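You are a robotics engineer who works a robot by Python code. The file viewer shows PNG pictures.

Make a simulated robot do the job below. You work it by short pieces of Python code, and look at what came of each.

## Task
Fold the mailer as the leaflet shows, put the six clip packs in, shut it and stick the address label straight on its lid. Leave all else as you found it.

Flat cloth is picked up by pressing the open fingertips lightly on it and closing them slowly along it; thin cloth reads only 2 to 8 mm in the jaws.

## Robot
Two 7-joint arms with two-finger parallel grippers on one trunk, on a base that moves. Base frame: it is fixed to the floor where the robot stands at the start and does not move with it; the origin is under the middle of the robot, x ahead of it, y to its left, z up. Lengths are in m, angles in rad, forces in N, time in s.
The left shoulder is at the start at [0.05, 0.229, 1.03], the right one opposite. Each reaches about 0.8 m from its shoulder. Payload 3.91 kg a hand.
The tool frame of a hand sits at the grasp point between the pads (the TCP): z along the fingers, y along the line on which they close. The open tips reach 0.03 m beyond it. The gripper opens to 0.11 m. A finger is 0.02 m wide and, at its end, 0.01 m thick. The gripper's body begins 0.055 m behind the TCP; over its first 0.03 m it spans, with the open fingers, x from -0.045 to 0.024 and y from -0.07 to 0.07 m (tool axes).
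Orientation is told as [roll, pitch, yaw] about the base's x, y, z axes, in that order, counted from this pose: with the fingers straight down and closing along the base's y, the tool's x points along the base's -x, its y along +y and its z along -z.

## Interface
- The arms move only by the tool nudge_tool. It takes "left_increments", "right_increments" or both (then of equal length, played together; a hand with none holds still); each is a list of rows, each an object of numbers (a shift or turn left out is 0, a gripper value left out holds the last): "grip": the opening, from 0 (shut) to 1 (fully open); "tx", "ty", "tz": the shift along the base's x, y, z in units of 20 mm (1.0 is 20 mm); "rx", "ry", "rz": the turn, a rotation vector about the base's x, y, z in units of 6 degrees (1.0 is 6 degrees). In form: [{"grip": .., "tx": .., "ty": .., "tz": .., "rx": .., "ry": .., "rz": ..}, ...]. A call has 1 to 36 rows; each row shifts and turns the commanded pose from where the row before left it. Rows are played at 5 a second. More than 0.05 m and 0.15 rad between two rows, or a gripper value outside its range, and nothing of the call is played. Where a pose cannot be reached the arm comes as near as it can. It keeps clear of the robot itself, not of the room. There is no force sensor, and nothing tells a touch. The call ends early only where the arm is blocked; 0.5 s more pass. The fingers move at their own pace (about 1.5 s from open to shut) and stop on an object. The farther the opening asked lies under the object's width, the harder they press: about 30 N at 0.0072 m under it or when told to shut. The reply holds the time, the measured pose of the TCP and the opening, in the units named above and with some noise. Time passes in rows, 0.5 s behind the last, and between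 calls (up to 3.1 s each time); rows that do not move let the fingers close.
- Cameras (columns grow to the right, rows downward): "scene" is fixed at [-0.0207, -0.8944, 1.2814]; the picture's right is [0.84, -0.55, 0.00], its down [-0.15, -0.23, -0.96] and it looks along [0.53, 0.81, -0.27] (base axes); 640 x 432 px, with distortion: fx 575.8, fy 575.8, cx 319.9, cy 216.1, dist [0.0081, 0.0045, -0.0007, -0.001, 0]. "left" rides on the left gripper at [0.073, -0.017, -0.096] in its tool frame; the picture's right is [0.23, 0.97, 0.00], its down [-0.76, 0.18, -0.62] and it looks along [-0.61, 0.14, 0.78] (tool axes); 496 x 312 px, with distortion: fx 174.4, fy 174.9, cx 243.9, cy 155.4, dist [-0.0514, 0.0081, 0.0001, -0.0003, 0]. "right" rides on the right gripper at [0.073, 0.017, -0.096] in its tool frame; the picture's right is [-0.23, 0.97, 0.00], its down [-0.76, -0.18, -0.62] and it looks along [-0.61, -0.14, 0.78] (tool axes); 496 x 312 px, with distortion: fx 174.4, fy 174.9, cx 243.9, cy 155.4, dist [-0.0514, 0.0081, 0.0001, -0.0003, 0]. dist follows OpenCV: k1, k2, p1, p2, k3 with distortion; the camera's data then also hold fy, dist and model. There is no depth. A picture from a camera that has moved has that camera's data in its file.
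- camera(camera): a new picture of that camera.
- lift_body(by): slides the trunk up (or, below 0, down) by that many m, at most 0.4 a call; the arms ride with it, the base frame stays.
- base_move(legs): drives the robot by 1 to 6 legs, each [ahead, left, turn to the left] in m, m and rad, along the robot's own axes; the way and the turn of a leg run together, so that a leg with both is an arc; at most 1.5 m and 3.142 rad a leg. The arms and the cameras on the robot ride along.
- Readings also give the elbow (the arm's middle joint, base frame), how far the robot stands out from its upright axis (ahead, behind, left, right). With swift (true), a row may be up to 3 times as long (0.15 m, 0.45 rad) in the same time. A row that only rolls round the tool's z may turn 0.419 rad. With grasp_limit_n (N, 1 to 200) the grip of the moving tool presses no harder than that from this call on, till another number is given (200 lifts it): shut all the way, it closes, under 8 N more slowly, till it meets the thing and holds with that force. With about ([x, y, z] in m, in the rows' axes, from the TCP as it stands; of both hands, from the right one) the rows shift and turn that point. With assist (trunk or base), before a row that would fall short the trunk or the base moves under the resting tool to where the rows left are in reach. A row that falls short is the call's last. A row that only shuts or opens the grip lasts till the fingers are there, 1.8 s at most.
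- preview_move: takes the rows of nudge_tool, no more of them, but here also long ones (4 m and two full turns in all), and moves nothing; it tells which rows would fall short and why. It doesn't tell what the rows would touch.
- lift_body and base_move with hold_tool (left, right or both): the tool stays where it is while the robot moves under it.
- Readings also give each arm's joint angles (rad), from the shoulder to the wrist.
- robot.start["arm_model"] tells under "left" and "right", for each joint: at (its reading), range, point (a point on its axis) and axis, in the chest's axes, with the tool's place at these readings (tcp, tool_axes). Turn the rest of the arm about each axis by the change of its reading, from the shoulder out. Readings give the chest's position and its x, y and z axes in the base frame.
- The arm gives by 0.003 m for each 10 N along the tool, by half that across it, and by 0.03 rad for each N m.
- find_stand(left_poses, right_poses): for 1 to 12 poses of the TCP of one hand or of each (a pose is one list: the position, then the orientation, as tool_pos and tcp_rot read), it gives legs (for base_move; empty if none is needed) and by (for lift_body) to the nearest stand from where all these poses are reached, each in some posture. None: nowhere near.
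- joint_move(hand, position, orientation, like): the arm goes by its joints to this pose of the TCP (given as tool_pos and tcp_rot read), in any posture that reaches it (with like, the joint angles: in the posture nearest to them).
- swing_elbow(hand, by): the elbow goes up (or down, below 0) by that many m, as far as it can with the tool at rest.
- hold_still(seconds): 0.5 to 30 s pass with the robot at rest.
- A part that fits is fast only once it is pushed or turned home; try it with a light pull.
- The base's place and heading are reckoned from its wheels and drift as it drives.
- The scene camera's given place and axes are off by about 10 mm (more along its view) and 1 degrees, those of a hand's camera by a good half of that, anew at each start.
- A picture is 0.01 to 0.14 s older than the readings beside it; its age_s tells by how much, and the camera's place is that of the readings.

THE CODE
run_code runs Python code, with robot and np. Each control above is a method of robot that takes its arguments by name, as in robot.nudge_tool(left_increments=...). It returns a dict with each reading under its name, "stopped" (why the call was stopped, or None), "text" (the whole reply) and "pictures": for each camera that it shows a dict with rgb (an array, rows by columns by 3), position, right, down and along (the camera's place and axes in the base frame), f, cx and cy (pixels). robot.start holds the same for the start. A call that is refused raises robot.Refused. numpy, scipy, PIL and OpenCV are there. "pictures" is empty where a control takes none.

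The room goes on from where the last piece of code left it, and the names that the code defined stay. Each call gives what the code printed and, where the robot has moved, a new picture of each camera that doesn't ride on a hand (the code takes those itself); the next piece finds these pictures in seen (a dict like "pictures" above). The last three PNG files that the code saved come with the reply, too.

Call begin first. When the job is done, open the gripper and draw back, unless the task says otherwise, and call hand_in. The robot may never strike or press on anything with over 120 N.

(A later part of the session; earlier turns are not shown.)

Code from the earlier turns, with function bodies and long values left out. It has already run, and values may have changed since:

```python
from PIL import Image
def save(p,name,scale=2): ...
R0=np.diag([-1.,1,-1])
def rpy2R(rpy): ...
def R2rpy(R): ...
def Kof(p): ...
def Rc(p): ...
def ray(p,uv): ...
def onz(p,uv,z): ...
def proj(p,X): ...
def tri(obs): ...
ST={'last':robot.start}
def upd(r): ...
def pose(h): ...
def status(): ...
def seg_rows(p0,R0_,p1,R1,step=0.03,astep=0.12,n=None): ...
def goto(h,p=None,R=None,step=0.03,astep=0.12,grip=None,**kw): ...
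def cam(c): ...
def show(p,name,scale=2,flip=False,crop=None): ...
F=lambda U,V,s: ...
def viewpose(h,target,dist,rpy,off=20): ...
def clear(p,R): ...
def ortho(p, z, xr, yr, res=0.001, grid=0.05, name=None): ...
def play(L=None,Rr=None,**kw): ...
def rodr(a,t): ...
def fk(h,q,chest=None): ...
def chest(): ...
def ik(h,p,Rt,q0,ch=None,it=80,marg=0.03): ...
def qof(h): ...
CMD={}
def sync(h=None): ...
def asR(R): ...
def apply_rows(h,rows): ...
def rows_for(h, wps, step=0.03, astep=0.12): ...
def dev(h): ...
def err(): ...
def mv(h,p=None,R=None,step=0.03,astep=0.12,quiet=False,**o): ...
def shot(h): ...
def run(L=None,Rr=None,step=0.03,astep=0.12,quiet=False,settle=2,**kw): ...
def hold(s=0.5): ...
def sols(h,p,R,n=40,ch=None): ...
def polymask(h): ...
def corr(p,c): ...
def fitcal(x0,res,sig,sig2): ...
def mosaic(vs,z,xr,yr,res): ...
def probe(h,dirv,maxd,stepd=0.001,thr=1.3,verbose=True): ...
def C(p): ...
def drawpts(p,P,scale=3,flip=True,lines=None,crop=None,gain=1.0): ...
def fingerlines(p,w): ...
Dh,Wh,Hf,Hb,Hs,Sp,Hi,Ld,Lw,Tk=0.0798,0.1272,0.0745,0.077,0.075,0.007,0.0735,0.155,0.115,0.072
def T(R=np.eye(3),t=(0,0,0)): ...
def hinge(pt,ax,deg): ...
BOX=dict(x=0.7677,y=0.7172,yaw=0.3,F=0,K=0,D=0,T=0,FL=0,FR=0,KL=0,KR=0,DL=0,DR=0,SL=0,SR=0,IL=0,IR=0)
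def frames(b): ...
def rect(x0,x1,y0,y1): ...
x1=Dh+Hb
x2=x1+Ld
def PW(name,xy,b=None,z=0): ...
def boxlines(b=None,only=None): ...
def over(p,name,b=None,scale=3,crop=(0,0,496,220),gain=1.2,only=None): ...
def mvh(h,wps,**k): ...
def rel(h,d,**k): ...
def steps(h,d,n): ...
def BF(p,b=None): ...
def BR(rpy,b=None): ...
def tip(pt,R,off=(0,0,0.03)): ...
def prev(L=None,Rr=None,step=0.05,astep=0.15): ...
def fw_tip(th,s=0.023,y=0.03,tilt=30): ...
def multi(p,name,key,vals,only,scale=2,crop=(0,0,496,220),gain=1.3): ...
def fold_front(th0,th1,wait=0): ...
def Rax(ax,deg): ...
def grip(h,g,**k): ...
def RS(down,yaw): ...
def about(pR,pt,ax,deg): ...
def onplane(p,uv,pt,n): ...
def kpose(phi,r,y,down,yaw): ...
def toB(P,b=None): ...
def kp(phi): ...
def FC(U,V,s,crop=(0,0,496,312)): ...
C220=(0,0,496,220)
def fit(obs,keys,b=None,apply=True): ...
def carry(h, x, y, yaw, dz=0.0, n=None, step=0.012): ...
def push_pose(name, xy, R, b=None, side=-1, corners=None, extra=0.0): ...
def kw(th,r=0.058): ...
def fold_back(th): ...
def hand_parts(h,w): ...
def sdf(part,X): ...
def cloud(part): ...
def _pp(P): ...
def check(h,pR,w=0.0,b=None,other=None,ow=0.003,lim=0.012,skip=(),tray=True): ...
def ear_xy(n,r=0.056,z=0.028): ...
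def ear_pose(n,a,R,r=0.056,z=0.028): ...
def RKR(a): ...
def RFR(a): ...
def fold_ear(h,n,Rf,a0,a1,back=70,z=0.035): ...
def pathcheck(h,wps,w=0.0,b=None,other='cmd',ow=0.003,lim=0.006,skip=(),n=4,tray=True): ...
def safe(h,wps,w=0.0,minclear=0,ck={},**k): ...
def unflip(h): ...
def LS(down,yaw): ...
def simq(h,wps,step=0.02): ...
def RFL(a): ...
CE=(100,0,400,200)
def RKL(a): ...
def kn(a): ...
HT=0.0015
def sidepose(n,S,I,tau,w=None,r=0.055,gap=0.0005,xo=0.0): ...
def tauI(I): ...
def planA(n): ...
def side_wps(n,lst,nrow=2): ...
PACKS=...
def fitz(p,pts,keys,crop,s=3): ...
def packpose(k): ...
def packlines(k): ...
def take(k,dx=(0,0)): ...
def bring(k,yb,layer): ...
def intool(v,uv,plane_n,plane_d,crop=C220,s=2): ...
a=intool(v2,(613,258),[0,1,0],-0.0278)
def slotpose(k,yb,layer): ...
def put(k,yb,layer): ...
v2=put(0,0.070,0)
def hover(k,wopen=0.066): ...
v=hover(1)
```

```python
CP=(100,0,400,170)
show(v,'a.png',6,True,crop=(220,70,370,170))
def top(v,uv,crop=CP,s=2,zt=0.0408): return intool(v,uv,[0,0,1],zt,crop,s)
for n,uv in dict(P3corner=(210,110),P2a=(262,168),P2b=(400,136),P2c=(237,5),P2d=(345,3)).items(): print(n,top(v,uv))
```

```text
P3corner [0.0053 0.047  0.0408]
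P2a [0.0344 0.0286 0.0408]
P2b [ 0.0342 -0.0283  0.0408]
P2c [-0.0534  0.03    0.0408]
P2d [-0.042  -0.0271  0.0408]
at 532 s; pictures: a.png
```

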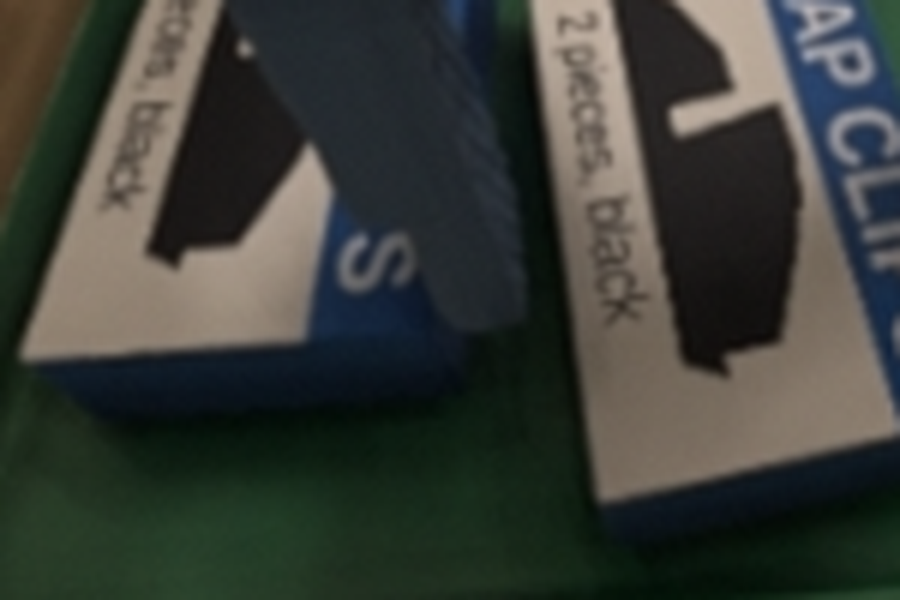

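```python
take(1,(-0.0005,0)); v2=bring(1,0.0,0); v2=put(1,0.0,0); over(v2,'a.png',scale=2,only=['B'])
v=hover(2,0.072)
```

```text
right width 0.0547
w 0.0546
L [0.5007 0.8008 0.9793] dev [ 0.7  0.8 -0.7] [-0.3 -0.1 -0.1] w 0.1099 | R [0.666  0.6015 0.8406] dev [-0.3 -2.  -1.9] [ 0.  0. -0.] w 0.0546 |  elbL y 0.9019
right width 0.0614
L [0.5007 0.8008 0.9794] dev [ 0.7  0.8 -0.6] [-0.3 -0.2 -0.1] w 0.1099 | R [0.7555 0.2827 0.859 ] dev [-1.9 -2.7 -2.5] [ 0.1  0.2 -0.2] w 0.0713 |  elbL y 0.9048
at 551 s; pictures: scene, a.png, b.png
```

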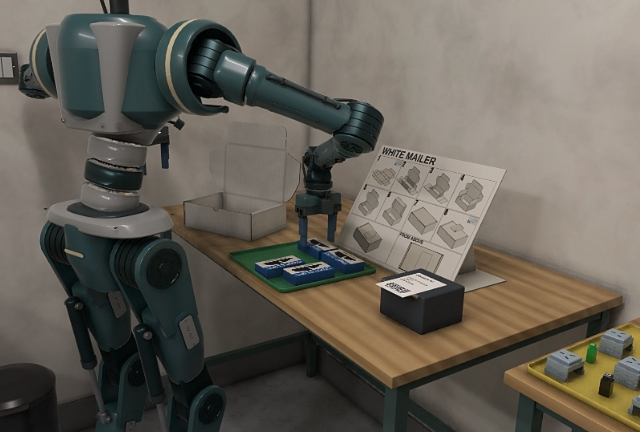

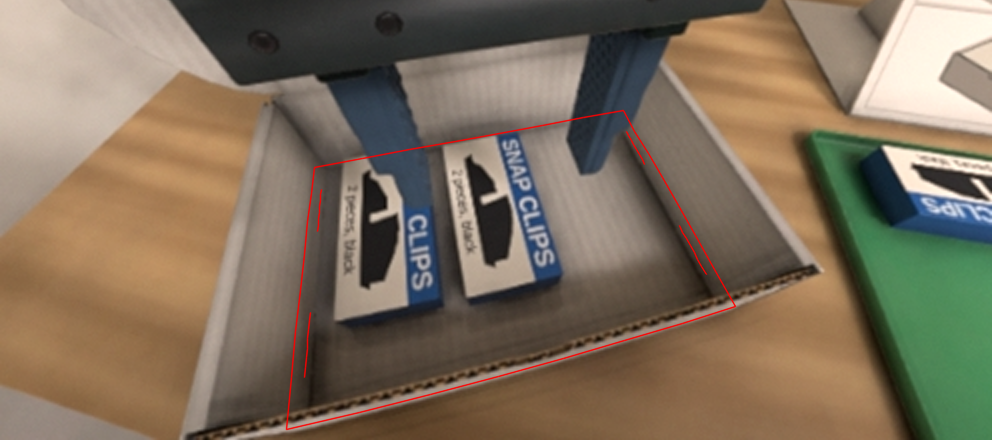

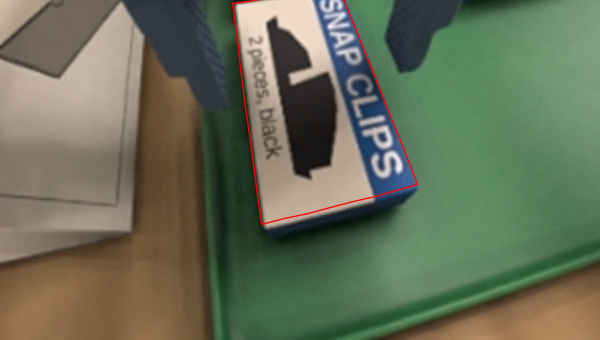

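```python
take(2); v2=bring(2,-0.068,0); v2=put(2,-0.068,0); over(v2,'a.png',scale=2,only=['B'])
v=hover(3,0.072)
```

```text
right width 0.0549
w 0.0548
L [0.5007 0.8008 0.9793] dev [ 0.7  0.8 -0.7] [-0.3 -0.1 -0.1] w 0.1099 | R [0.7123 0.5486 0.8401] dev [-0.5 -1.4 -2.4] [ 0.1  0.  -0.1] w 0.0548 |  elbL y 0.902
right width 0.0617
L [0.5007 0.8008 0.9794] dev [ 0.7  0.8 -0.6] [-0.3 -0.2 -0.1] w 0.1099 | R [0.7607 0.17   0.8603] dev [ 2.9 -0.4 -1.2] [-0.1  0.1  0.1] w 0.0717 |  elbL y 0.902
at 571 s; pictures: scene, a.png, b.png
```

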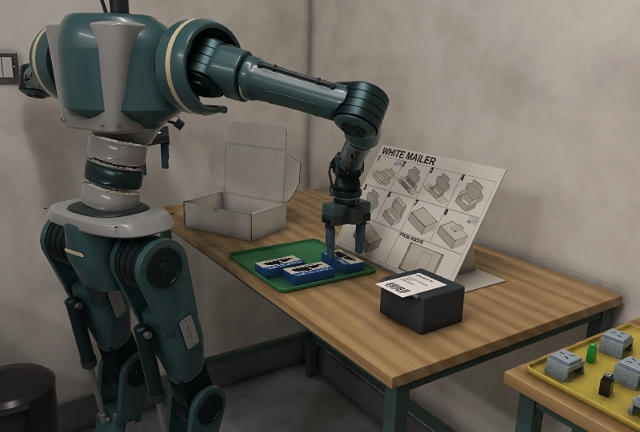

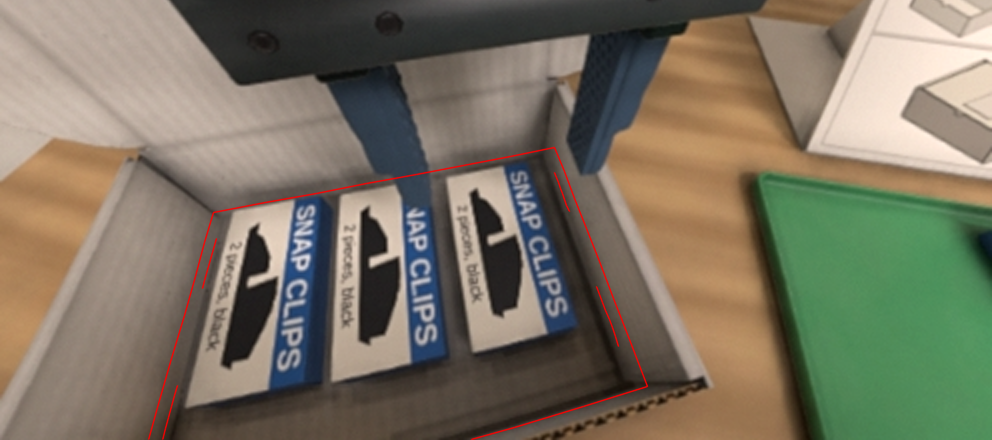

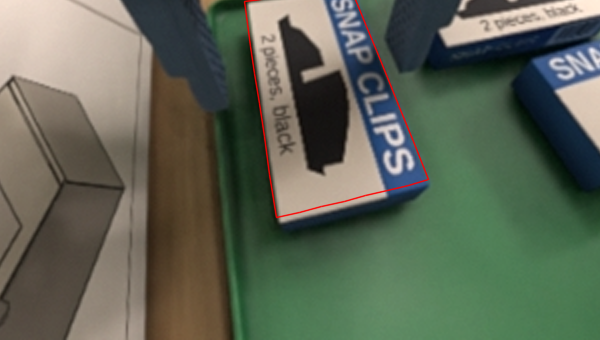

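```python
take(3,(-0.002,0.001)); v2=bring(3,0.069,1); v2=put(3,0.069,1); over(v2,'a.png',scale=2,only=['B'])
v=hover(4,0.066); status()
```

```text
right width 0.055
w 0.055
L [0.5007 0.8008 0.9793] dev [ 0.7  0.8 -0.7] [-0.3 -0.1 -0.1] w 0.1099 | R [0.6559 0.6739 0.8628] dev [ 0.1 -0.6 -2.2] [-0.   0.1 -0.2] w 0.055 |  elbL y 0.9046
right width 0.0617
NOTE ['right hand out of reach, approached as far as the arm can: row 18 (row 18: joint 4 at its end (1 is at the shoulder); short by 0.028 m and 0.035 rad)']
left [0.5008 0.8011 0.9792] [  0.1   0.3 129.9] w 0.1099 q [0.984, 1.286, -1.236, 2.112, -1.822, 1.452, -0.461] elb [0.2205, 0.9046, 1.2098]
right [0.5855 0.2344 0.9166] [0.2 0.1 5.1] w 0.0658 q [1.087, 1.237, -1.864, 2.512, -2.292, 1.288, -1.424] elb [0.636, -0.0433, 1.2024]
t 590.5 stopped None base [0.2937, 0.3689, 0.402] chest [0.2943, 0.3685, 1.2626]
Traceback (most recent call last):
  File "code96", line 3, in <module>
    v=hover(4,0.066); status()
  File "code92", line 12, in hover
    mvh('right',[(BF([-0.025,-0.09,0.135]),None),([0.65,0.42,0.94],Rax('z',(PACKS[k][2]+40)/2)@R0,dict(grip=wopen/0.11)),(p+[0,0,0.075],R),(p+[0,0,0.019],R)],quiet=True)
    ~~~^^^^^^^^^^^^^^^^^^^^^^^^^^^^^^^^^^^^^^^^^^^^^^^^^^^^^^^^^^^^^^^^^^^^^^^^^^^^^^^^^^^^^^^^^^^^^^^^^^^^^^^^^^^^^^^^^^^^^^^^^^^^^^^^^^^^^^^^^^^^^^^^^^^^^^^^^^^^^^^^^^
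  File "code25", line 2, in mvh
    def mvh(h,wps,**k): return run(wps if h=='left' else None,wps if h=='right' else None,**k)
                               ~~~^^^^^^^^^^^^^^^^^^^^^^^^^^^^^^^^^^^^^^^^^^^^^^^^^^^^^^^^^^^^
  File "code17", line 10, in run
    sync(); status(); raise RuntimeError('move fell short / blocked')
                      ^^^^^^^^^^^^^^^^^^^^^^^^^^^^^^^^^^^^^^^^^^^^^^^
RuntimeError: move fell short / blocked
at 590 s; pictures: scene, a.png
```

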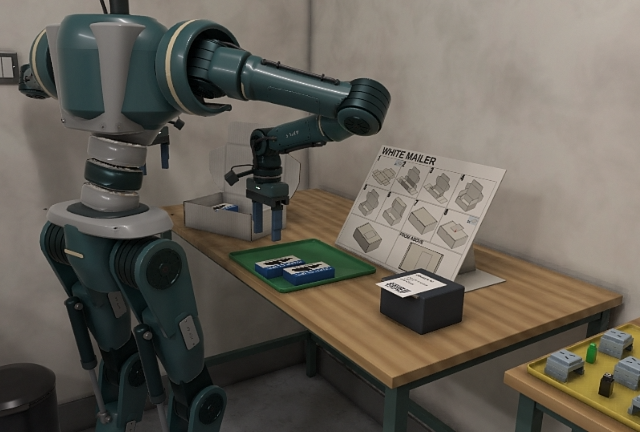

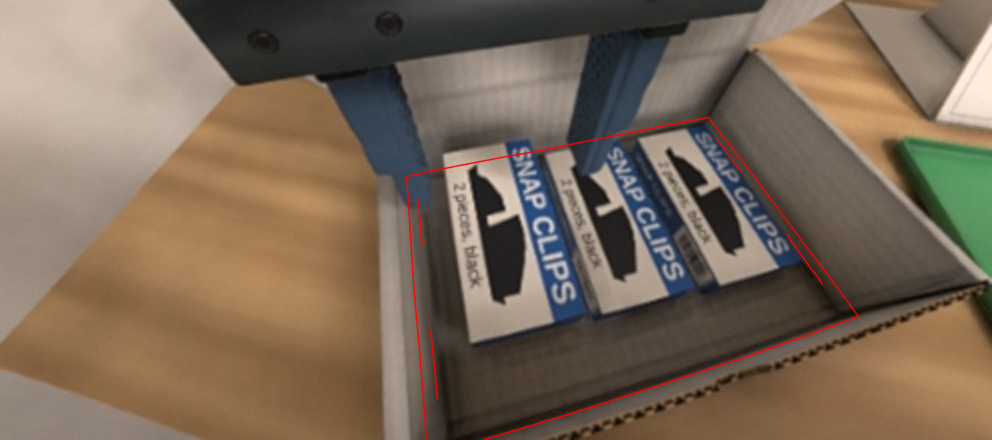

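```python
p,R=packpose(4)
mvh('right',[([0.582,0.23,0.885],R),(p+[0,0,0.019],R)])
v=shot('right'); Image.fromarray(np.ascontiguousarray(drawpts(v,[],2,lines=packlines(4)+packlines(5),crop=(100,0,400,170),gain=1.2))).save('b.png')
```

```text
L [0.5008 0.8008 0.9793] dev [ 0.  -0.3  0.1] [0. 0. 0.] w 0.1099 | R [0.5746 0.2094 0.8611] dev [-0.4  0.5 -0.4] [0.1 0.1 0.1] w 0.0658 |  elbL y 0.9046
at 592 s; pictures: scene, b.png
```

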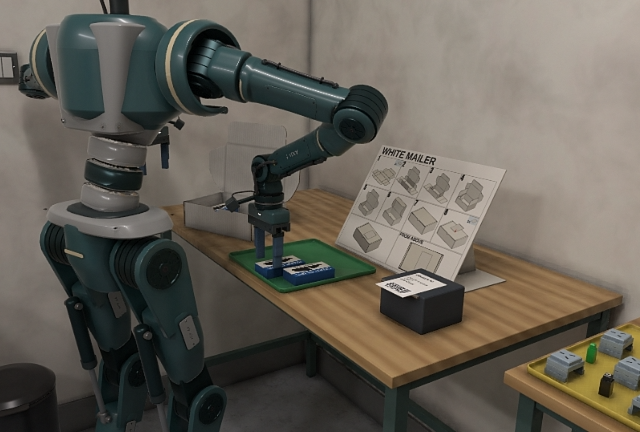

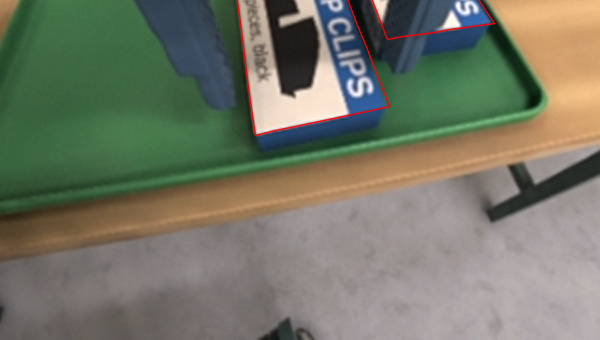

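```python
CMD['right']=(CMD['right'][0]+[0,0,0.0015],CMD['right'][1])
def take(k,dx=(0,0)):
    p,R=packpose(k); mvh('right',[(p+[dx[0],dx[1],0],R)],step=0.008,quiet=True)
    r=grip('right',0,grasp_limit_n=14); hold(0.5); w=ST['last']['right_width']
    if not 0.052<w<0.061: raise RuntimeError('bad grip %.4f'%w)
    mvh('right',[(CMD['right'][0]+[0,0,0.02],None,dict(step=0.008)),(CMD['right'][0]+[0.01,0.03,0.04],None),([0.65,0.31,0.92],None)],quiet=True,step=0.02)
take(4); v2=bring(4,0.0,1); over(v2,'c.png',scale=2,only=['B']); v2=put(4,0.0,1); over(v2,'a.png',scale=2,only=['B'])
p,R=packpose(5)
mvh('right',[(BF([-0.025,-0.09,0.135]),None),([0.65,0.35,0.93],R,dict(grip=0.068/0.11)),([0.645,0.2,0.89],R),(p+[0,0,0.019],R)])
v=shot('right'); Image.fromarray(np.ascontiguousarray(drawpts(v,[],2,lines=packlines(5),crop=(100,0,400,170),gain=1.2))).save('b.png')
```

```text
right width 0.0546
w 0.0545
L [0.5007 0.8008 0.9794] dev [-0.1 -0.3  0.2] [0. 0. 0.] w 0.1099 | R [0.6545 0.5968 0.8641] dev [-1.8 -2.1 -0.9] [-0.   0.   0.1] w 0.0545 |  elbL y 0.9062
right width 0.0616
L [0.5008 0.8009 0.9793] dev [ 0.  -0.2  0.1] [0. 0. 0.] w 0.1099 | R [0.6419 0.14   0.8632] dev [-0.1  0.2  1.7] [-0.3  0.3 -0.5] w 0.0684 |  elbL y 0.9062
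at 610 s; pictures: scene, c.png, a.png, b.png
```

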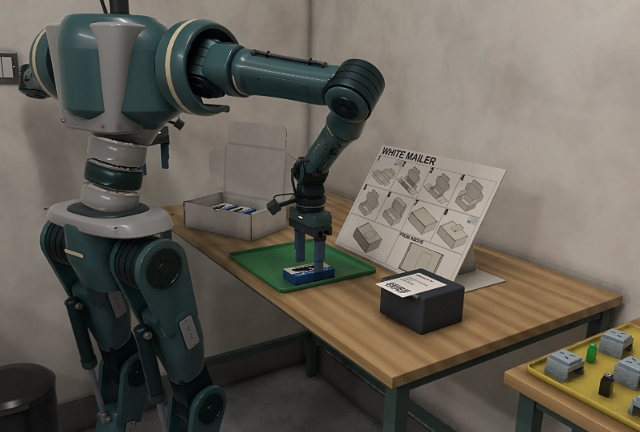

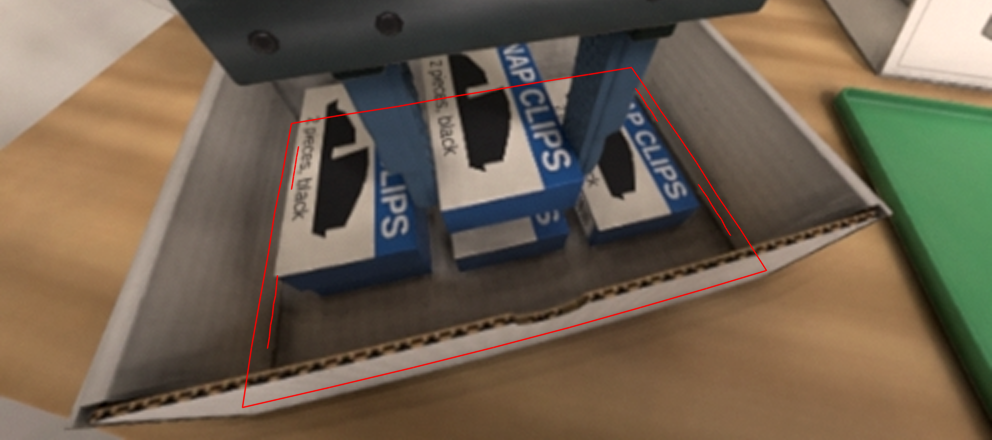

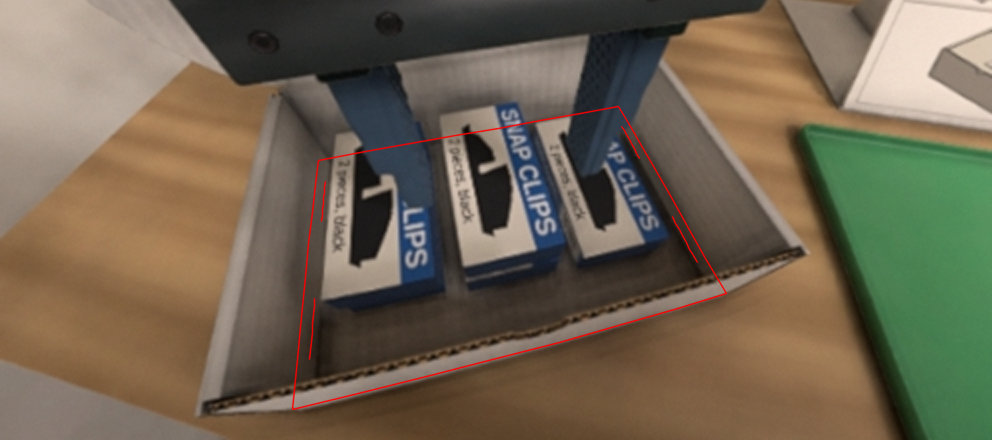

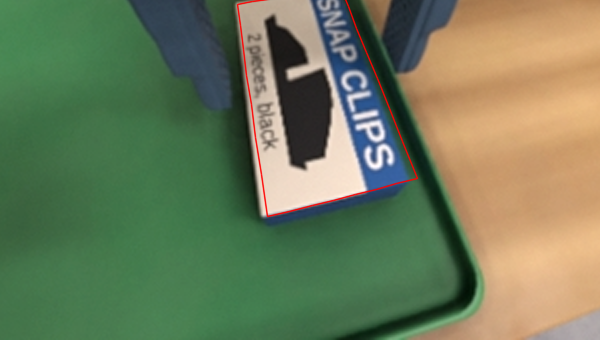

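```python
take(5,(0,0.0025)); v2=bring(5,-0.068,1); v2=put(5,-0.068,1); over(v2,'a.png',scale=2,only=['B'])
play(None,[{'grip':1.0}],grasp_limit_n=200)
safe('right',[(BF([-0.05,-0.16,0.16]),BR([0,0,-30])),(BF([0.02,-0.27,0.20]),Rax('z',BOX['yaw'])@RS(30,-10))],w=0.11,quiet=True)
v2=shot('right'); over(v2,'b.png',scale=2,crop=(0,0,496,312)); status()
```

```text
right width 0.0545
w 0.0544
L [0.5007 0.8007 0.9794] dev [-0.1 -0.4  0.2] [ 0.1 -0.1  0. ] w 0.1099 | R [0.7126 0.5472 0.864 ] dev [-0.2 -2.8 -1. ] [-0.2 -0.  -0.4] w 0.0544 |  elbL y 0.9043
right width 0.0614
left [0.5007 0.8009 0.9793] [  0.1   0.3 129.9] w 0.1099 q [0.984, 1.286, -1.236, 2.112, -1.822, 1.452, -0.461] elb [0.2213, 0.9043, 1.2099]
right [0.804  0.3675 1.0038] [ -0.9  59.8 -76.1] w 0.1102 q [0.852, 1.066, -1.127, 1.628, -0.867, 0.913, -1.375] elb [0.6507, -0.0106, 1.1569]
t 628.9 stopped None base [0.2937, 0.3689, 0.402] chest [0.2945, 0.369, 1.2614]
at 629 s; pictures: scene, a.png, b.png
```

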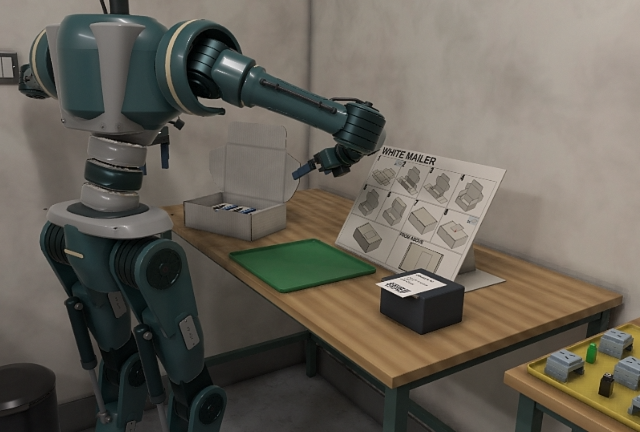

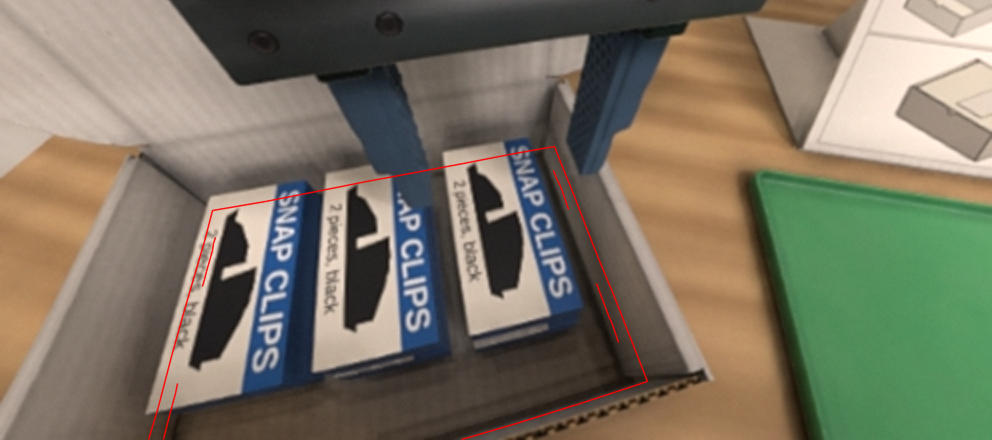

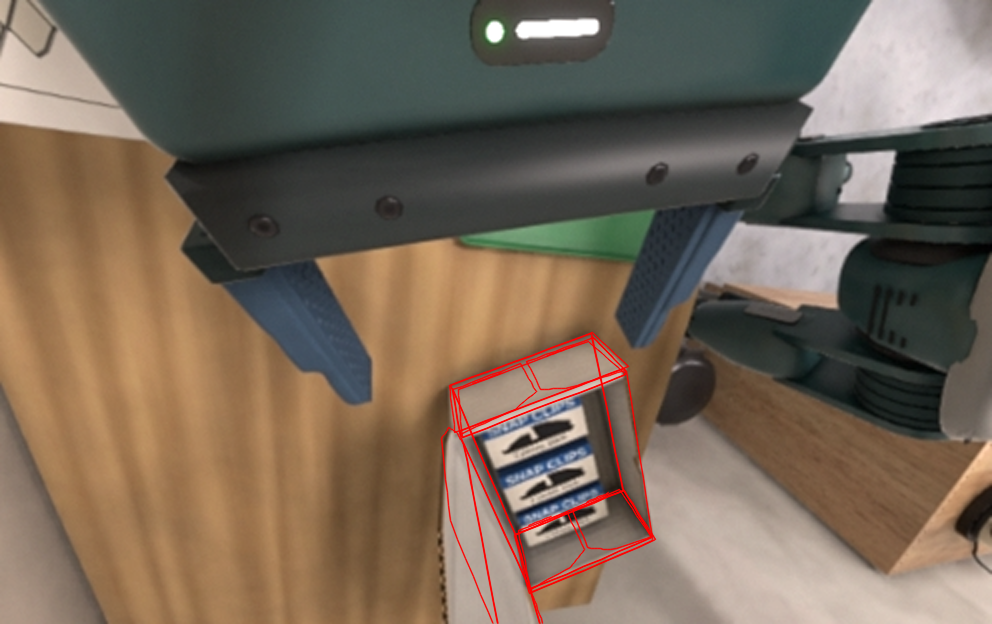

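```python
BOX.update(F=91,K=90,D=-5)
safe('right',[(BF([-0.02,-0.27,0.20]),Rax('z',BOX['yaw'])@RS(55,-10),dict(grip=0))],w=0.11,quiet=True)
w=[([0.55,0.80,1.10],[0,0,200]),(BF([0.06,0.12,0.37]),BR([0,0,270]),dict(grip=0.5))]
simq('left',w); safe('left',w,w=0.11)
v1=shot('left'); over(v1,'a.png',scale=2,crop=(0,0,496,250),only=['D','T','DL','DR','K']); status()
```

```text
[ 1.23  1.13 -1.07  2.01 -1.63  1.8   0.78] e0 elb [0.28 0.91 1.22] wr [0.55 0.8  1.29]
[ 1.45  0.62 -1.08  1.56 -1.68  1.99  2.49] e0 elb [0.43 0.85 1.24] wr [0.68 0.74 1.36]
L [0.6796 0.7405 1.1731] dev [ 1.4 -0.4  0.1] [-0.3  0.5  0.3] w 0.0549 | R [0.7675 0.3518 1.0039] dev [-0.4 -1.2  0.9] [-0.2  0.4  0.2] w 0.0001 |  elbL y 0.8596
left [0.6796 0.7405 1.1731] [ -0.6  -0.1 -65.1] w 0.0549 q [1.67, 0.67, -1.4, 1.548, -1.487, 1.808, 2.499] elb [0.4168, 0.8596, 1.2909]
right [0.7675 0.3518 1.0039] [ -0.5  34.9 -75.5] w 0.0001 q [1.098, 1.127, -1.335, 1.901, -1.384, 0.998, -0.815] elb [0.6627, -0.0159, 1.2031]
t 635.9 stopped None base [0.2937, 0.3689, 0.402] chest [0.2945, 0.368, 1.2639]
at 636 s; pictures: scene, a.png
```

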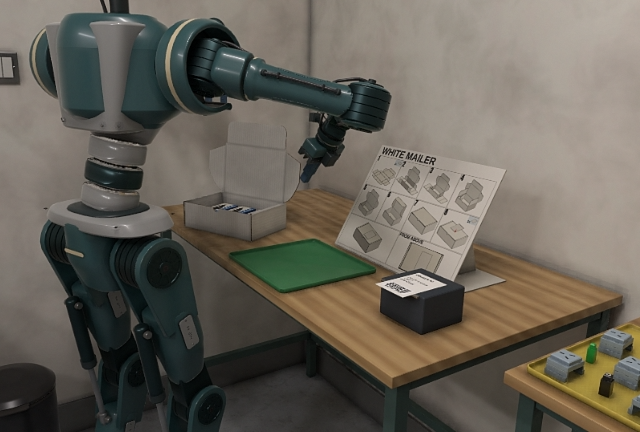

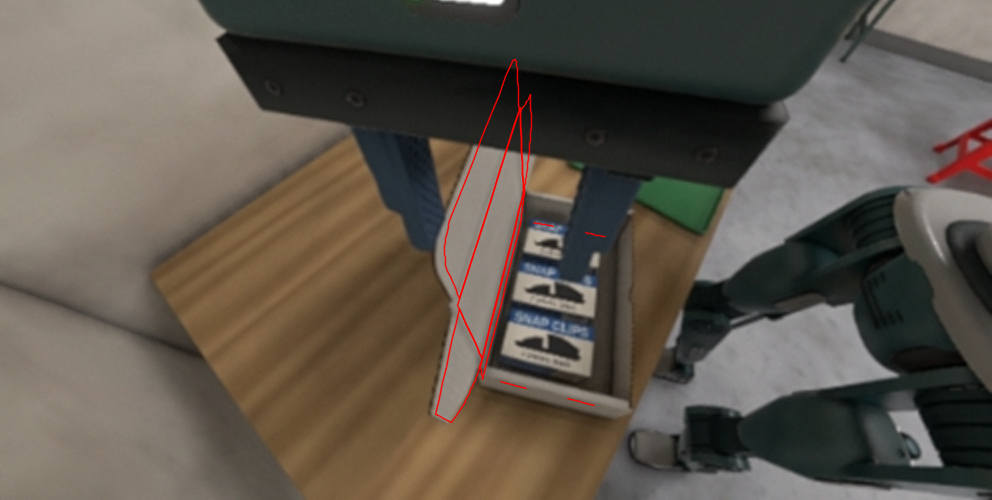

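```python
Rg=BR([0,0,270])
mvh('left',[(BF([0.103,0.02,0.37]),Rg),(BF([0.100,0.02,0.255]),Rg,dict(step=0.02)),(BF([0.088,0.02,0.255]),Rg,dict(step=0.006))],quiet=True)
grip('left',0)
mvh('left',[(BF([0.082,0.02,0.255]),Rg)],step=0.004)
BOX['D']=-0.5
v1=shot('left'); over(v1,'a.png',scale=2,crop=(0,0,496,250),only=['D','T','DL','DR','K'])
def dust_pose(n,a,R,r=0.05,lx=0.095): return push_pose(n,(x1+lx,(Lw+r)*(1 if n[1]=='L' else -1)),R,dict(BOX,**{n:a}))
def RDR(a): return Rax('z',BOX['yaw'])@RS(np.interp(a,[0,45,90,140],[58,48,40,32]),np.interp(a,[0,45,90,140],[22,5,-15,-35]))
for a in (-20,0,25,50,75,100,120,140): print(a,check('right',dust_pose('DR',a,RDR(a)),b=dict(BOX,DR=max(a,0)),other=CMD['left'],lim=0.015))
s=dust_pose('DR',-25,RDR(0))
ay=BF([0,1,0])-BF([0,0,0]); ax_=BF([1,0,0])-BF([0,0,0])
w=[(s[0]-0.045*ay+[0,0,0.025],s[1]),s]
print(pathcheck('right',w,lim=0.03)); simq('right',w+[dust_pose('DR',a,RDR(a)) for a in (45,90,138)])
```

```text
left width 0.0026
L [0.7413 0.6588 1.0579] dev [ 1.5 -0.3 -0.1] [-0.3  0.2  0.2] w 0.0027 | R [0.7675 0.3516 1.0038] dev [-0.4 -1.4  0.8] [-0.1  0.5  0.3] w 0.0001 |  elbL y 0.8073
-20 {}
0 {'f2-DR': -2}
25 {}
50 {}
75 {}
100 {}
120 {}
140 {}
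[]
[ 1.33  0.45 -1.34  0.93 -1.26  1.52 -1.55] e0 elb [0.73 0.18 1.2 ] wr [0.94 0.39 1.19]
[ 1.3   0.36 -1.35  0.89 -1.29  1.45 -1.52] e0 elb [0.73 0.21 1.19] wr [0.93 0.43 1.16]
[ 1.13  0.69 -1.29  1.44 -1.25  1.15 -1.15] e0 elb [0.71 0.1  1.16] wr [0.86 0.36 1.14]
[ 1.02  0.83 -1.33  1.78 -1.47  0.71 -0.66] e0 elb [0.69 0.05 1.15] wr [0.78 0.34 1.12]
[ 0.87  0.76 -1.29  1.93 -2.29  0.53  0.21] e0 elb [0.68 0.07 1.12] wr [0.71 0.36 1.09]
at 641 s; pictures: scene, a.png
```

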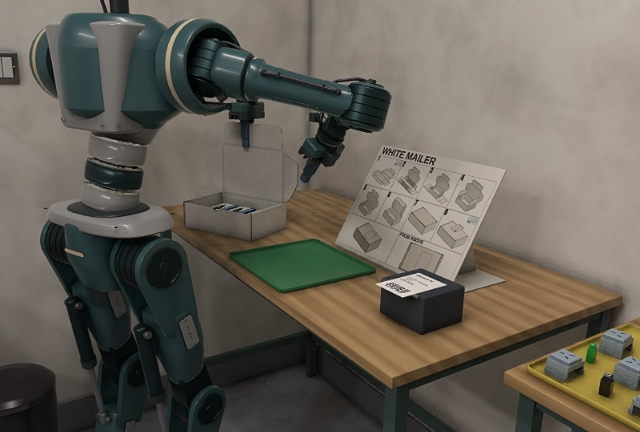

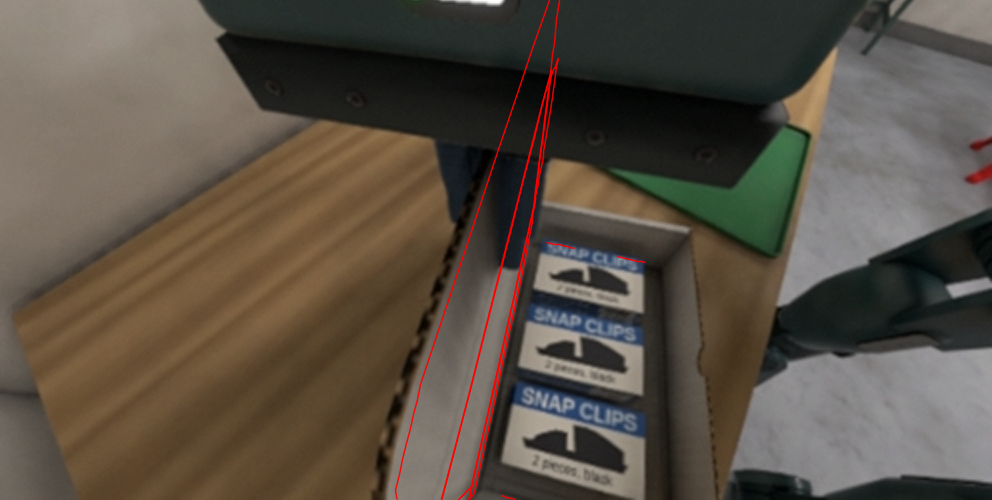

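```python
mvh('right',w,quiet=True)
def fold_dust(h,n,Rf,a0,a1,back=62):
    mvh(h,[dust_pose(n,a,Rf(a)) for a in list(np.arange(a0,a1-2,8))+[a1]],step=0.012)
    va=shot(h)
    mvh(h,[dust_pose(n,a,Rf(a)) for a in np.arange(a1-10,back-1,-10)],step=0.015,quiet=True)
    return va,shot(h)
va,vb=fold_dust('right','DR',RDR,-12,136)
multi(va,'a.png','DR',[135],['DR','D','K','SR'],crop=CE); multi(vb,'b.png','DR',[80,90,100],['DR','SR'],crop=CE)
v1=shot('left'); over(v1,'c.png',dict(BOX,DR=90),scale=2,crop=(0,0,496,250),only=['D','T','DL','DR','K','B'])
```

```text
L [0.7411 0.6604 1.0564] dev [ 1.3  1.3 -1.6] [-0.4  0.5 -0. ] w 0.0027 | R [0.7399 0.5176 0.9928] dev [-0.8 -2.2  1.3] [-0.1  0.4 -0.2] w 0.0001 |  elbL y 0.807
at 650 s; pictures: scene, a.png, b.png, c.png
```

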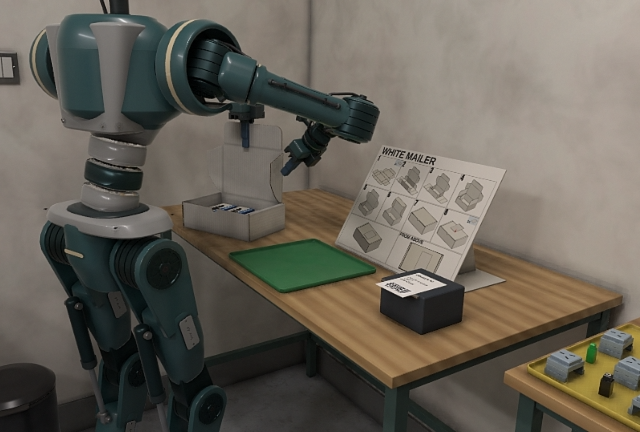

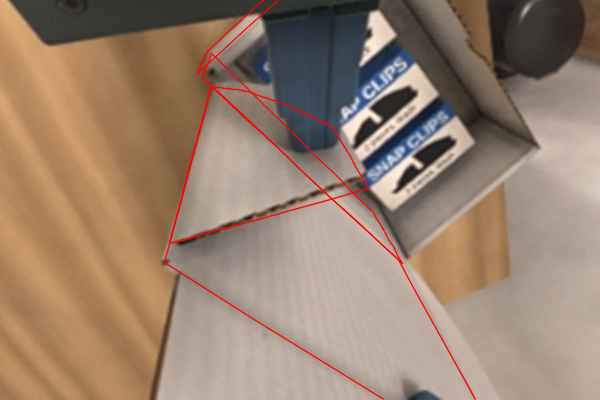

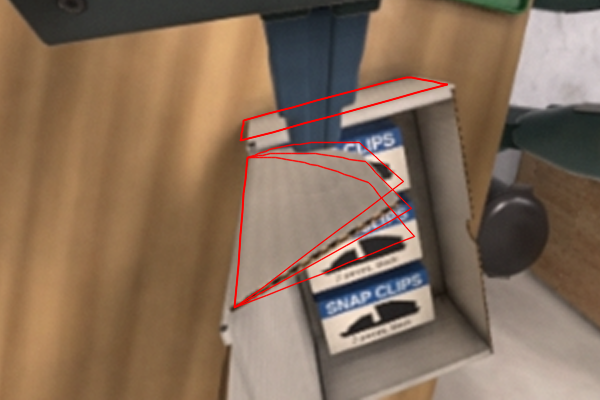

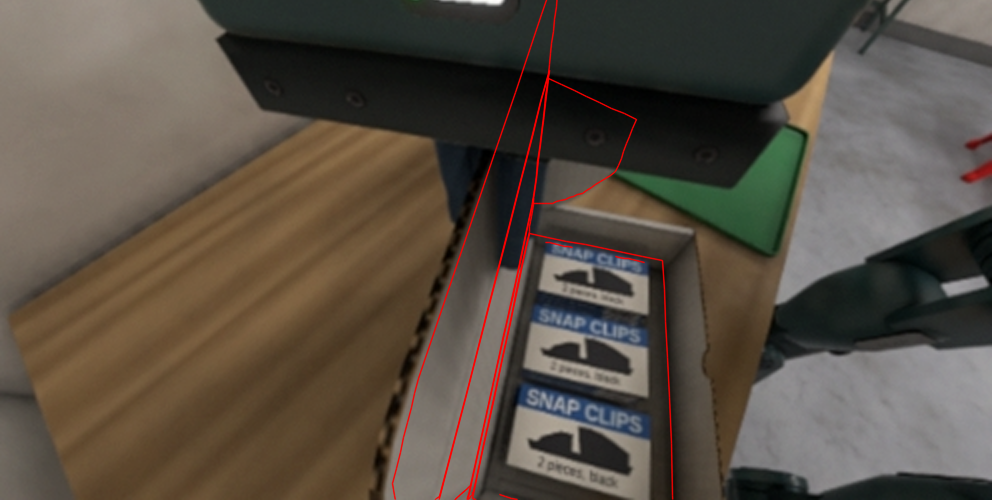

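```python
BOX['DR']=88
grip('left',0.5)
mvh('left',[(BF([0.095,0.02,0.30]),None,dict(step=0.015)),(BF([0.09,0.05,0.37]),None),(BF([0.02,0.24,0.30]),BR([0,0,180]),dict(grip=0)),(BF([0.02,0.26,0.24]),Rax('z',BOX['yaw'])@LS(60,0))],quiet=True)
BOX['D']=-6
Rt_=BR([0,0,-270])
w=[(CMD['right'][0]-0.03*ay+[0,0,0.05],None),(BF([0.02,-0.21,0.32]),BR([0,0,-120]),dict(grip=0.5)),(BF([0.04,-0.15,0.375]),BR([0,0,-200])),(BF([0.10,-0.03,0.37]),Rt_),(BF([0.098,-0.03,0.255]),Rt_,dict(step=0.02))]
simq('right',w); print(pathcheck('right',w,w=0.055,lim=0.005)); prev(Rr=w)
v1=shot('left'); over(v1,'a.png',scale=2,crop=(0,0,496,250),only=['D','T','DL','DR','K','B'])
```

```text
left width 0.0552
[ 1.2   0.88 -1.31  1.67 -1.19  1.02 -0.94] e0 elb [0.7  0.05 1.19] wr [0.84 0.31 1.18]
[ 1.68  0.62 -1.55  1.71 -1.47  1.64  0.01] e0 elb [0.74 0.13 1.29] wr [0.78 0.42 1.31]
[ 1.81  0.41 -1.56  1.49 -1.36  1.69  1.42] e0 elb [0.73 0.19 1.33] wr [0.77 0.49 1.37]
[ 1.81 -0.09 -1.65  0.84 -1.32  1.66  2.47] e0 elb [0.69 0.34 1.33] wr [0.78 0.62 1.36]
[ 1.64 -0.05 -1.74  0.94 -1.41  1.47  2.52] e0 elb [0.7  0.33 1.28] wr [0.78 0.62 1.25]
[]
every row is in reach
at 659 s; pictures: scene, a.png
```

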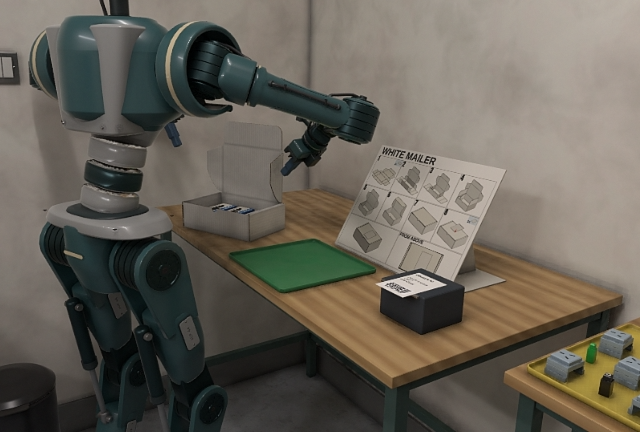

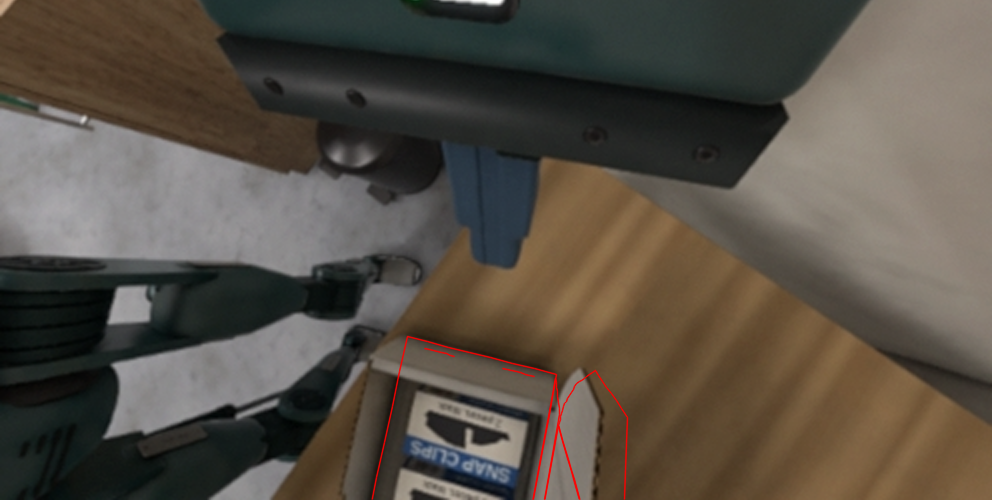

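```python
BOX['D']=0
mvh('right',w[:3]+[(BF([0.085,-0.03,0.355]),Rt_)])
v2=shot('right'); over(v2,'a.png',scale=2,crop=(0,0,496,250),only=['D','T','DL','DR','K','B'])
```

```text
L [0.585  0.8522 1.0424] dev [ 1.5  0.7 -0.6] [ 0.2 -0.   0.3] w 0.0001 | R [0.7617 0.6119 1.1595] dev [-1.7 -3.   1.5] [ 0.2  0.2 -0.5] w 0.0555 |  elbL y 0.9066
at 666 s; pictures: scene, a.png
```

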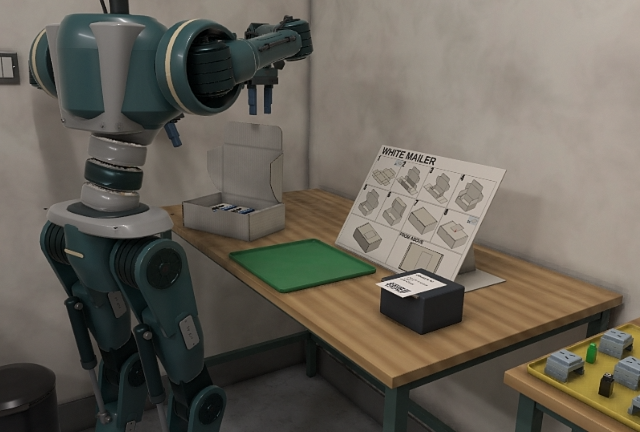

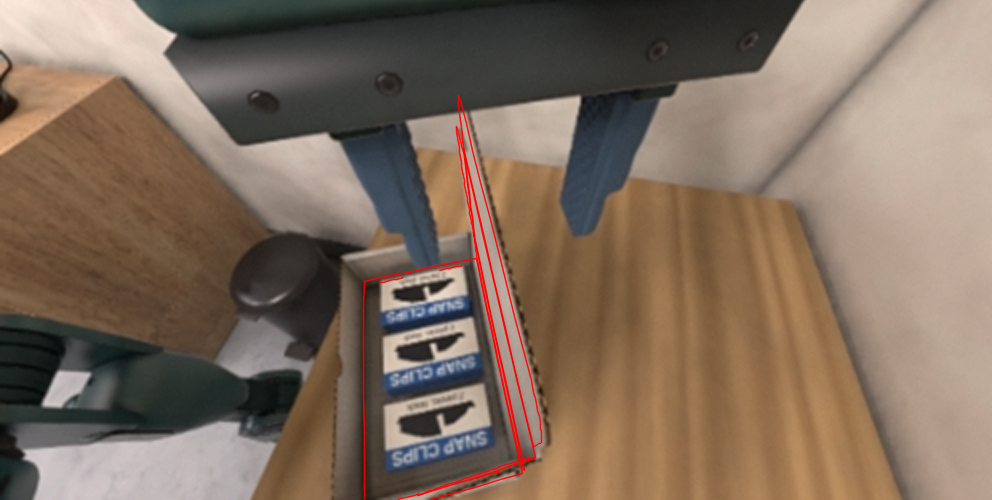

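```python
mvh('right',[(BF([0.083,-0.03,0.255]),Rt_,dict(step=0.02))],quiet=True); grip('right',0)
def RDL(a): return Rax('z',BOX['yaw'])@LS(np.interp(a,[0,45,90,140],[58,48,40,32]),np.interp(a,[0,45,90,140],[22,5,-15,-35]))
print([check('left',dust_pose('DL',a,RDL(a)),b=dict(BOX,DL=max(a,0)),other=CMD['right'],lim=0.012) for a in (-20,25,75,120,140)])
s=dust_pose('DL',-25,RDL(0))
w=[(s[0]+0.04*ay+[0,0,0.025],s[1]),s]
simq('left',w+[dust_pose('DL',a,RDL(a)) for a in (45,90,138)])
safe('left',w,quiet=True)
va,vb=fold_dust('left','DL',RDL,-12,135)
multi(va,'a.png','DL',[135],['DL','D','K','SL'],crop=CE); multi(vb,'b.png','DL',[80,90,100],['DL','SL'],crop=CE)
v2=shot('right'); over(v2,'c.png',dict(BOX,DL=90),scale=2,crop=(0,0,496,250),only=['D','T','DL','DR','K','B']); status()
```

```text
right width 0.0024
[{}, {}, {}, {}, {}]
[ 1.35  0.71 -1.39  0.91 -1.18  1.6  -1.75] e0 elb [0.4  0.87 1.21] wr [0.69 0.95 1.19]
[ 1.31  0.66 -1.4   0.95 -1.19  1.51 -1.69] e0 elb [0.41 0.86 1.2 ] wr [0.71 0.91 1.16]
[ 1.14  0.99 -1.32  1.4  -1.05  1.23 -1.42] e0 elb [0.31 0.89 1.19] wr [0.61 0.91 1.14]
[ 1.    1.17 -1.32  1.76 -1.06  0.76 -1.11] e0 elb [0.25 0.9  1.19] wr [0.54 0.86 1.12]
[ 1.04  1.18 -1.51  1.97 -1.61  0.26 -0.37] e0 elb [0.25 0.9  1.19] wr [0.51 0.8  1.09]
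L [0.6509 0.7175 0.9912] dev [ 0.7  2.8 -0.1] [ 0.2 -0.   0.5] w 0.0001 | R [0.7603 0.6102 1.0583] dev [-1.3 -3.9  0.3] [-0.   0.2 -0. ] w 0.0028 |  elbL y 0.9007
left [0.6381 0.779  0.9964] [ -0.5  45.6 118.1] w 0.0001 q [1.072, 1.089, -1.311, 1.574, -1.026, 1.035, -1.293] elb [0.2805, 0.9001, 1.1918]
right [0.7588 0.6115 1.0587] [  0.1  -0.1 114.6] w 0.0028 q [1.649, -0.002, -1.752, 1.075, -1.414, 1.449, 2.604] elb [0.7064, 0.3157, 1.2796]
t 676.7 stopped None base [0.2937, 0.3689, 0.402] chest [0.2933, 0.3695, 1.2613]
at 677 s; pictures: scene, a.png, b.png, c.png
```

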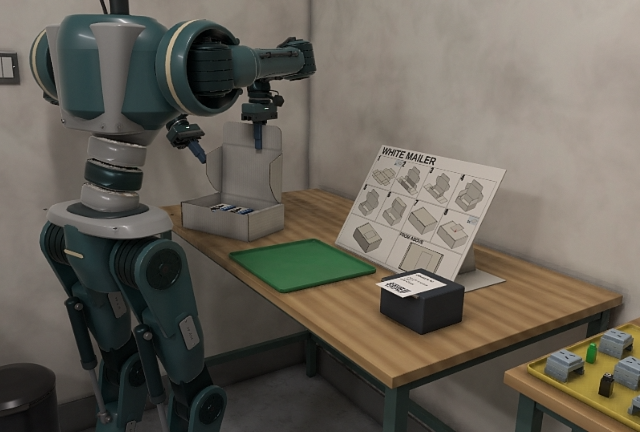

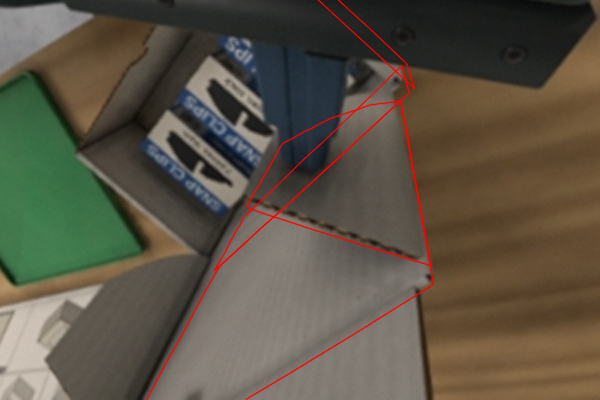

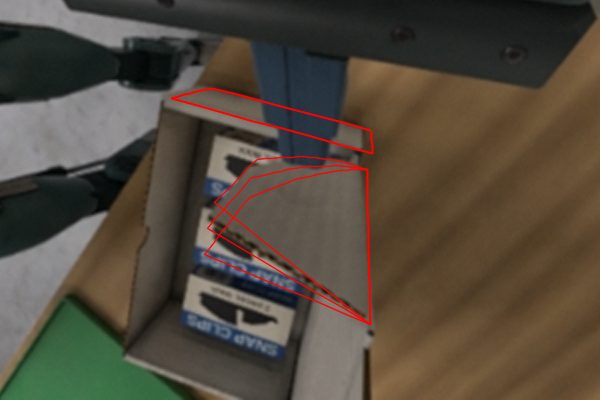

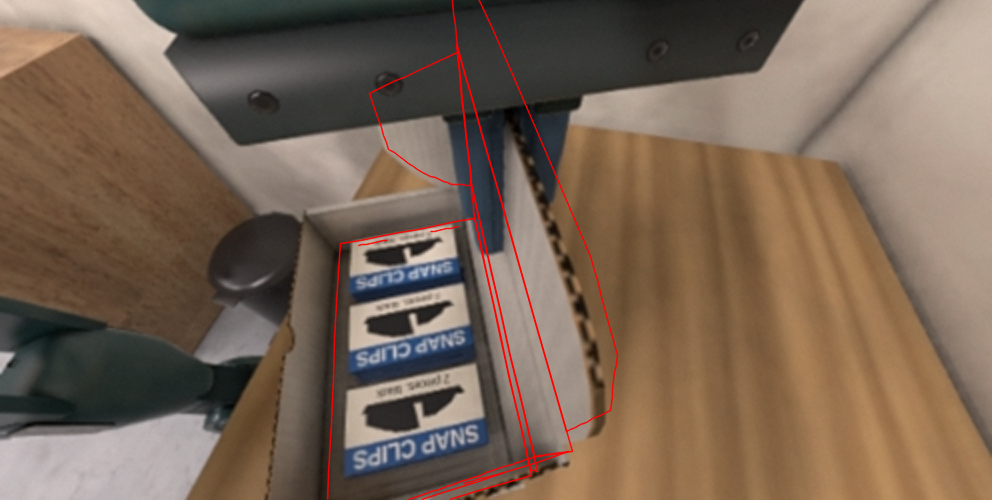

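```python
BOX['DL']=86
def tuck_grip(Tdeg,Ddeg,y=-0.03,r=0.043):
    f0=frames(dict(BOX,T=0,D=0))['T']; f1=frames(dict(BOX,T=Tdeg,D=Ddeg))['T']
    Q=f1[:3,:3]@f0[:3,:3].T
    return (f1@np.array([x2+r,y,-HT,1]))[:3],Q@Rt_
Rs_=BR([0,0,0])
Lh=(BF([-0.05,0.1225,0.08]),Rs_)
wl=[(BF([0.0,0.25,0.22]),Rax('z',BOX['yaw'])@LS(65,0),dict(grip=0.3)),(BF([-0.06,0.17,0.17]),BR([0,0,40])),(BF([-0.05,0.1225,0.14]),Rs_),Lh]
print(pathcheck('left',wl,w=0.033)); simq('left',wl)
seq=[(a,-10*a/104) for a in range(8,105,8)]
print([check('right',tuck_grip(a,d),0.003,b=dict(BOX,T=a,D=d),other=Lh,ow=0.01) for a,d in seq[2::2]])
simq('right',[tuck_grip(a,d) for a,d in seq[::4]]); print(toB(tuck_grip(0,0)[0]),toB(CMD['right'][0]))
```

```text
[]
[ 1.23  1.26 -1.37  1.73 -1.29  1.28 -1.15] e0 elb [0.24 0.91 1.23] wr [0.54 0.91 1.2 ]
[ 1.25  1.04 -1.54  2.08 -1.83  1.44 -1.36] e0 elb [0.3  0.9  1.21] wr [0.55 0.74 1.16]
[ 1.25  0.87 -1.62  1.99 -1.89  1.39 -1.95] e0 elb [0.35 0.89 1.19] wr [0.58 0.7  1.13]
[ 1.15  0.82 -1.67  1.89 -1.99  1.28 -1.97] e0 elb [0.35 0.88 1.17] wr [0.58 0.7  1.07]
[{}, {}, {}, {}, {}, {}]
[ 1.71  0.04 -1.77  1.22 -1.49  1.39  2.71] e0 elb [0.71 0.3  1.3 ] wr [0.74 0.6  1.27]
[ 1.37  0.16 -1.47  1.67 -2.39  1.58  3.  ] e0 elb [0.72 0.27 1.2 ] wr [0.64 0.56 1.22]
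[ 1.25  0.19 -1.51  1.79 -2.86  1.58  3.  ] e56 elb [0.71 0.26 1.17] wr [0.61 0.54 1.18]
[ 1.45  0.15 -1.69  1.75 -2.86  1.52  3.  ] e184 elb [0.72 0.27 1.22] wr [0.61 0.55 1.19]
[ 0.0813 -0.03    0.275 ] [ 0.083 -0.03   0.255]
at 677 s; pictures: none, as the robot has not moved
```

```python
def trial(h,q0,wps):
    q,e=ik(h,wps[0][0],wps[0][1],q0,marg=0.0); qs=[q]; em=e
    for p,R in wps[1:]:
        q,e=ik(h,p,R,q,marg=0.0); qs.append(q); em=max(em,e)
    print(h,'err %.0f'%(em*1000),qs[0].round(2),'->',qs[-1].round(2),'elb',fk(h,q,chest())[2][3].round(2))
seq=[(a,-10*a/104) for a in range(0,105,4)]
q=qof('right').copy(); qf=q.copy(); qf[4]+=np.pi; qf[5]*=-1; qf[6]-=np.pi
trial('right',qf,[tuck_grip(a,d) for a,d in seq])
flipx=Rax('z',180)
for nm,Mx,q7 in (('cam -y',np.eye(3),-0.6),('cam +y',flipx,2.5)):
    trial('left',[1.5,0.6,-1.4,1.4,-1.5,1.6,q7],[(tuck_grip(a,d,y=0.03)[0],tuck_grip(a,d)[1]@Mx) for a,d in seq])
trial('right',[1.65,0,-1.75,1.07,-1.4,1.45,-0.5],[(tuck_grip(a,d)[0],tuck_grip(a,d)[1]@flipx) for a,d in seq])
```

```text
right err 0 [ 1.68 -0.01 -1.73  1.06  1.75 -1.48 -0.55] -> [ 1.58 -0.2  -2.44  1.62  0.09 -1.78  0.88] elb [0.68 0.36 1.25]
left err 51 [ 1.53  0.43 -1.49  1.41 -1.62  1.63 -0.56] -> [ 1.76 -0.05 -2.57  1.92 -2.86  1.86  1.08] elb [0.54 0.69 1.3 ]
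left err 186 [ 1.53  0.43 -1.49  1.41 -1.62  1.63  2.58] -> [ 1.41  0.67 -1.6   2.1  -2.86  1.4   3.  ] elb [0.41 0.86 1.22]
right err 2 [ 1.68 -0.01 -1.74  1.06 -1.39  1.48 -0.55] -> [ 1.68 -0.33 -2.57  1.63 -2.86  1.75  1.04] elb [0.65 0.39 1.28]
at 677 s; pictures: none, as the robot has not moved
```

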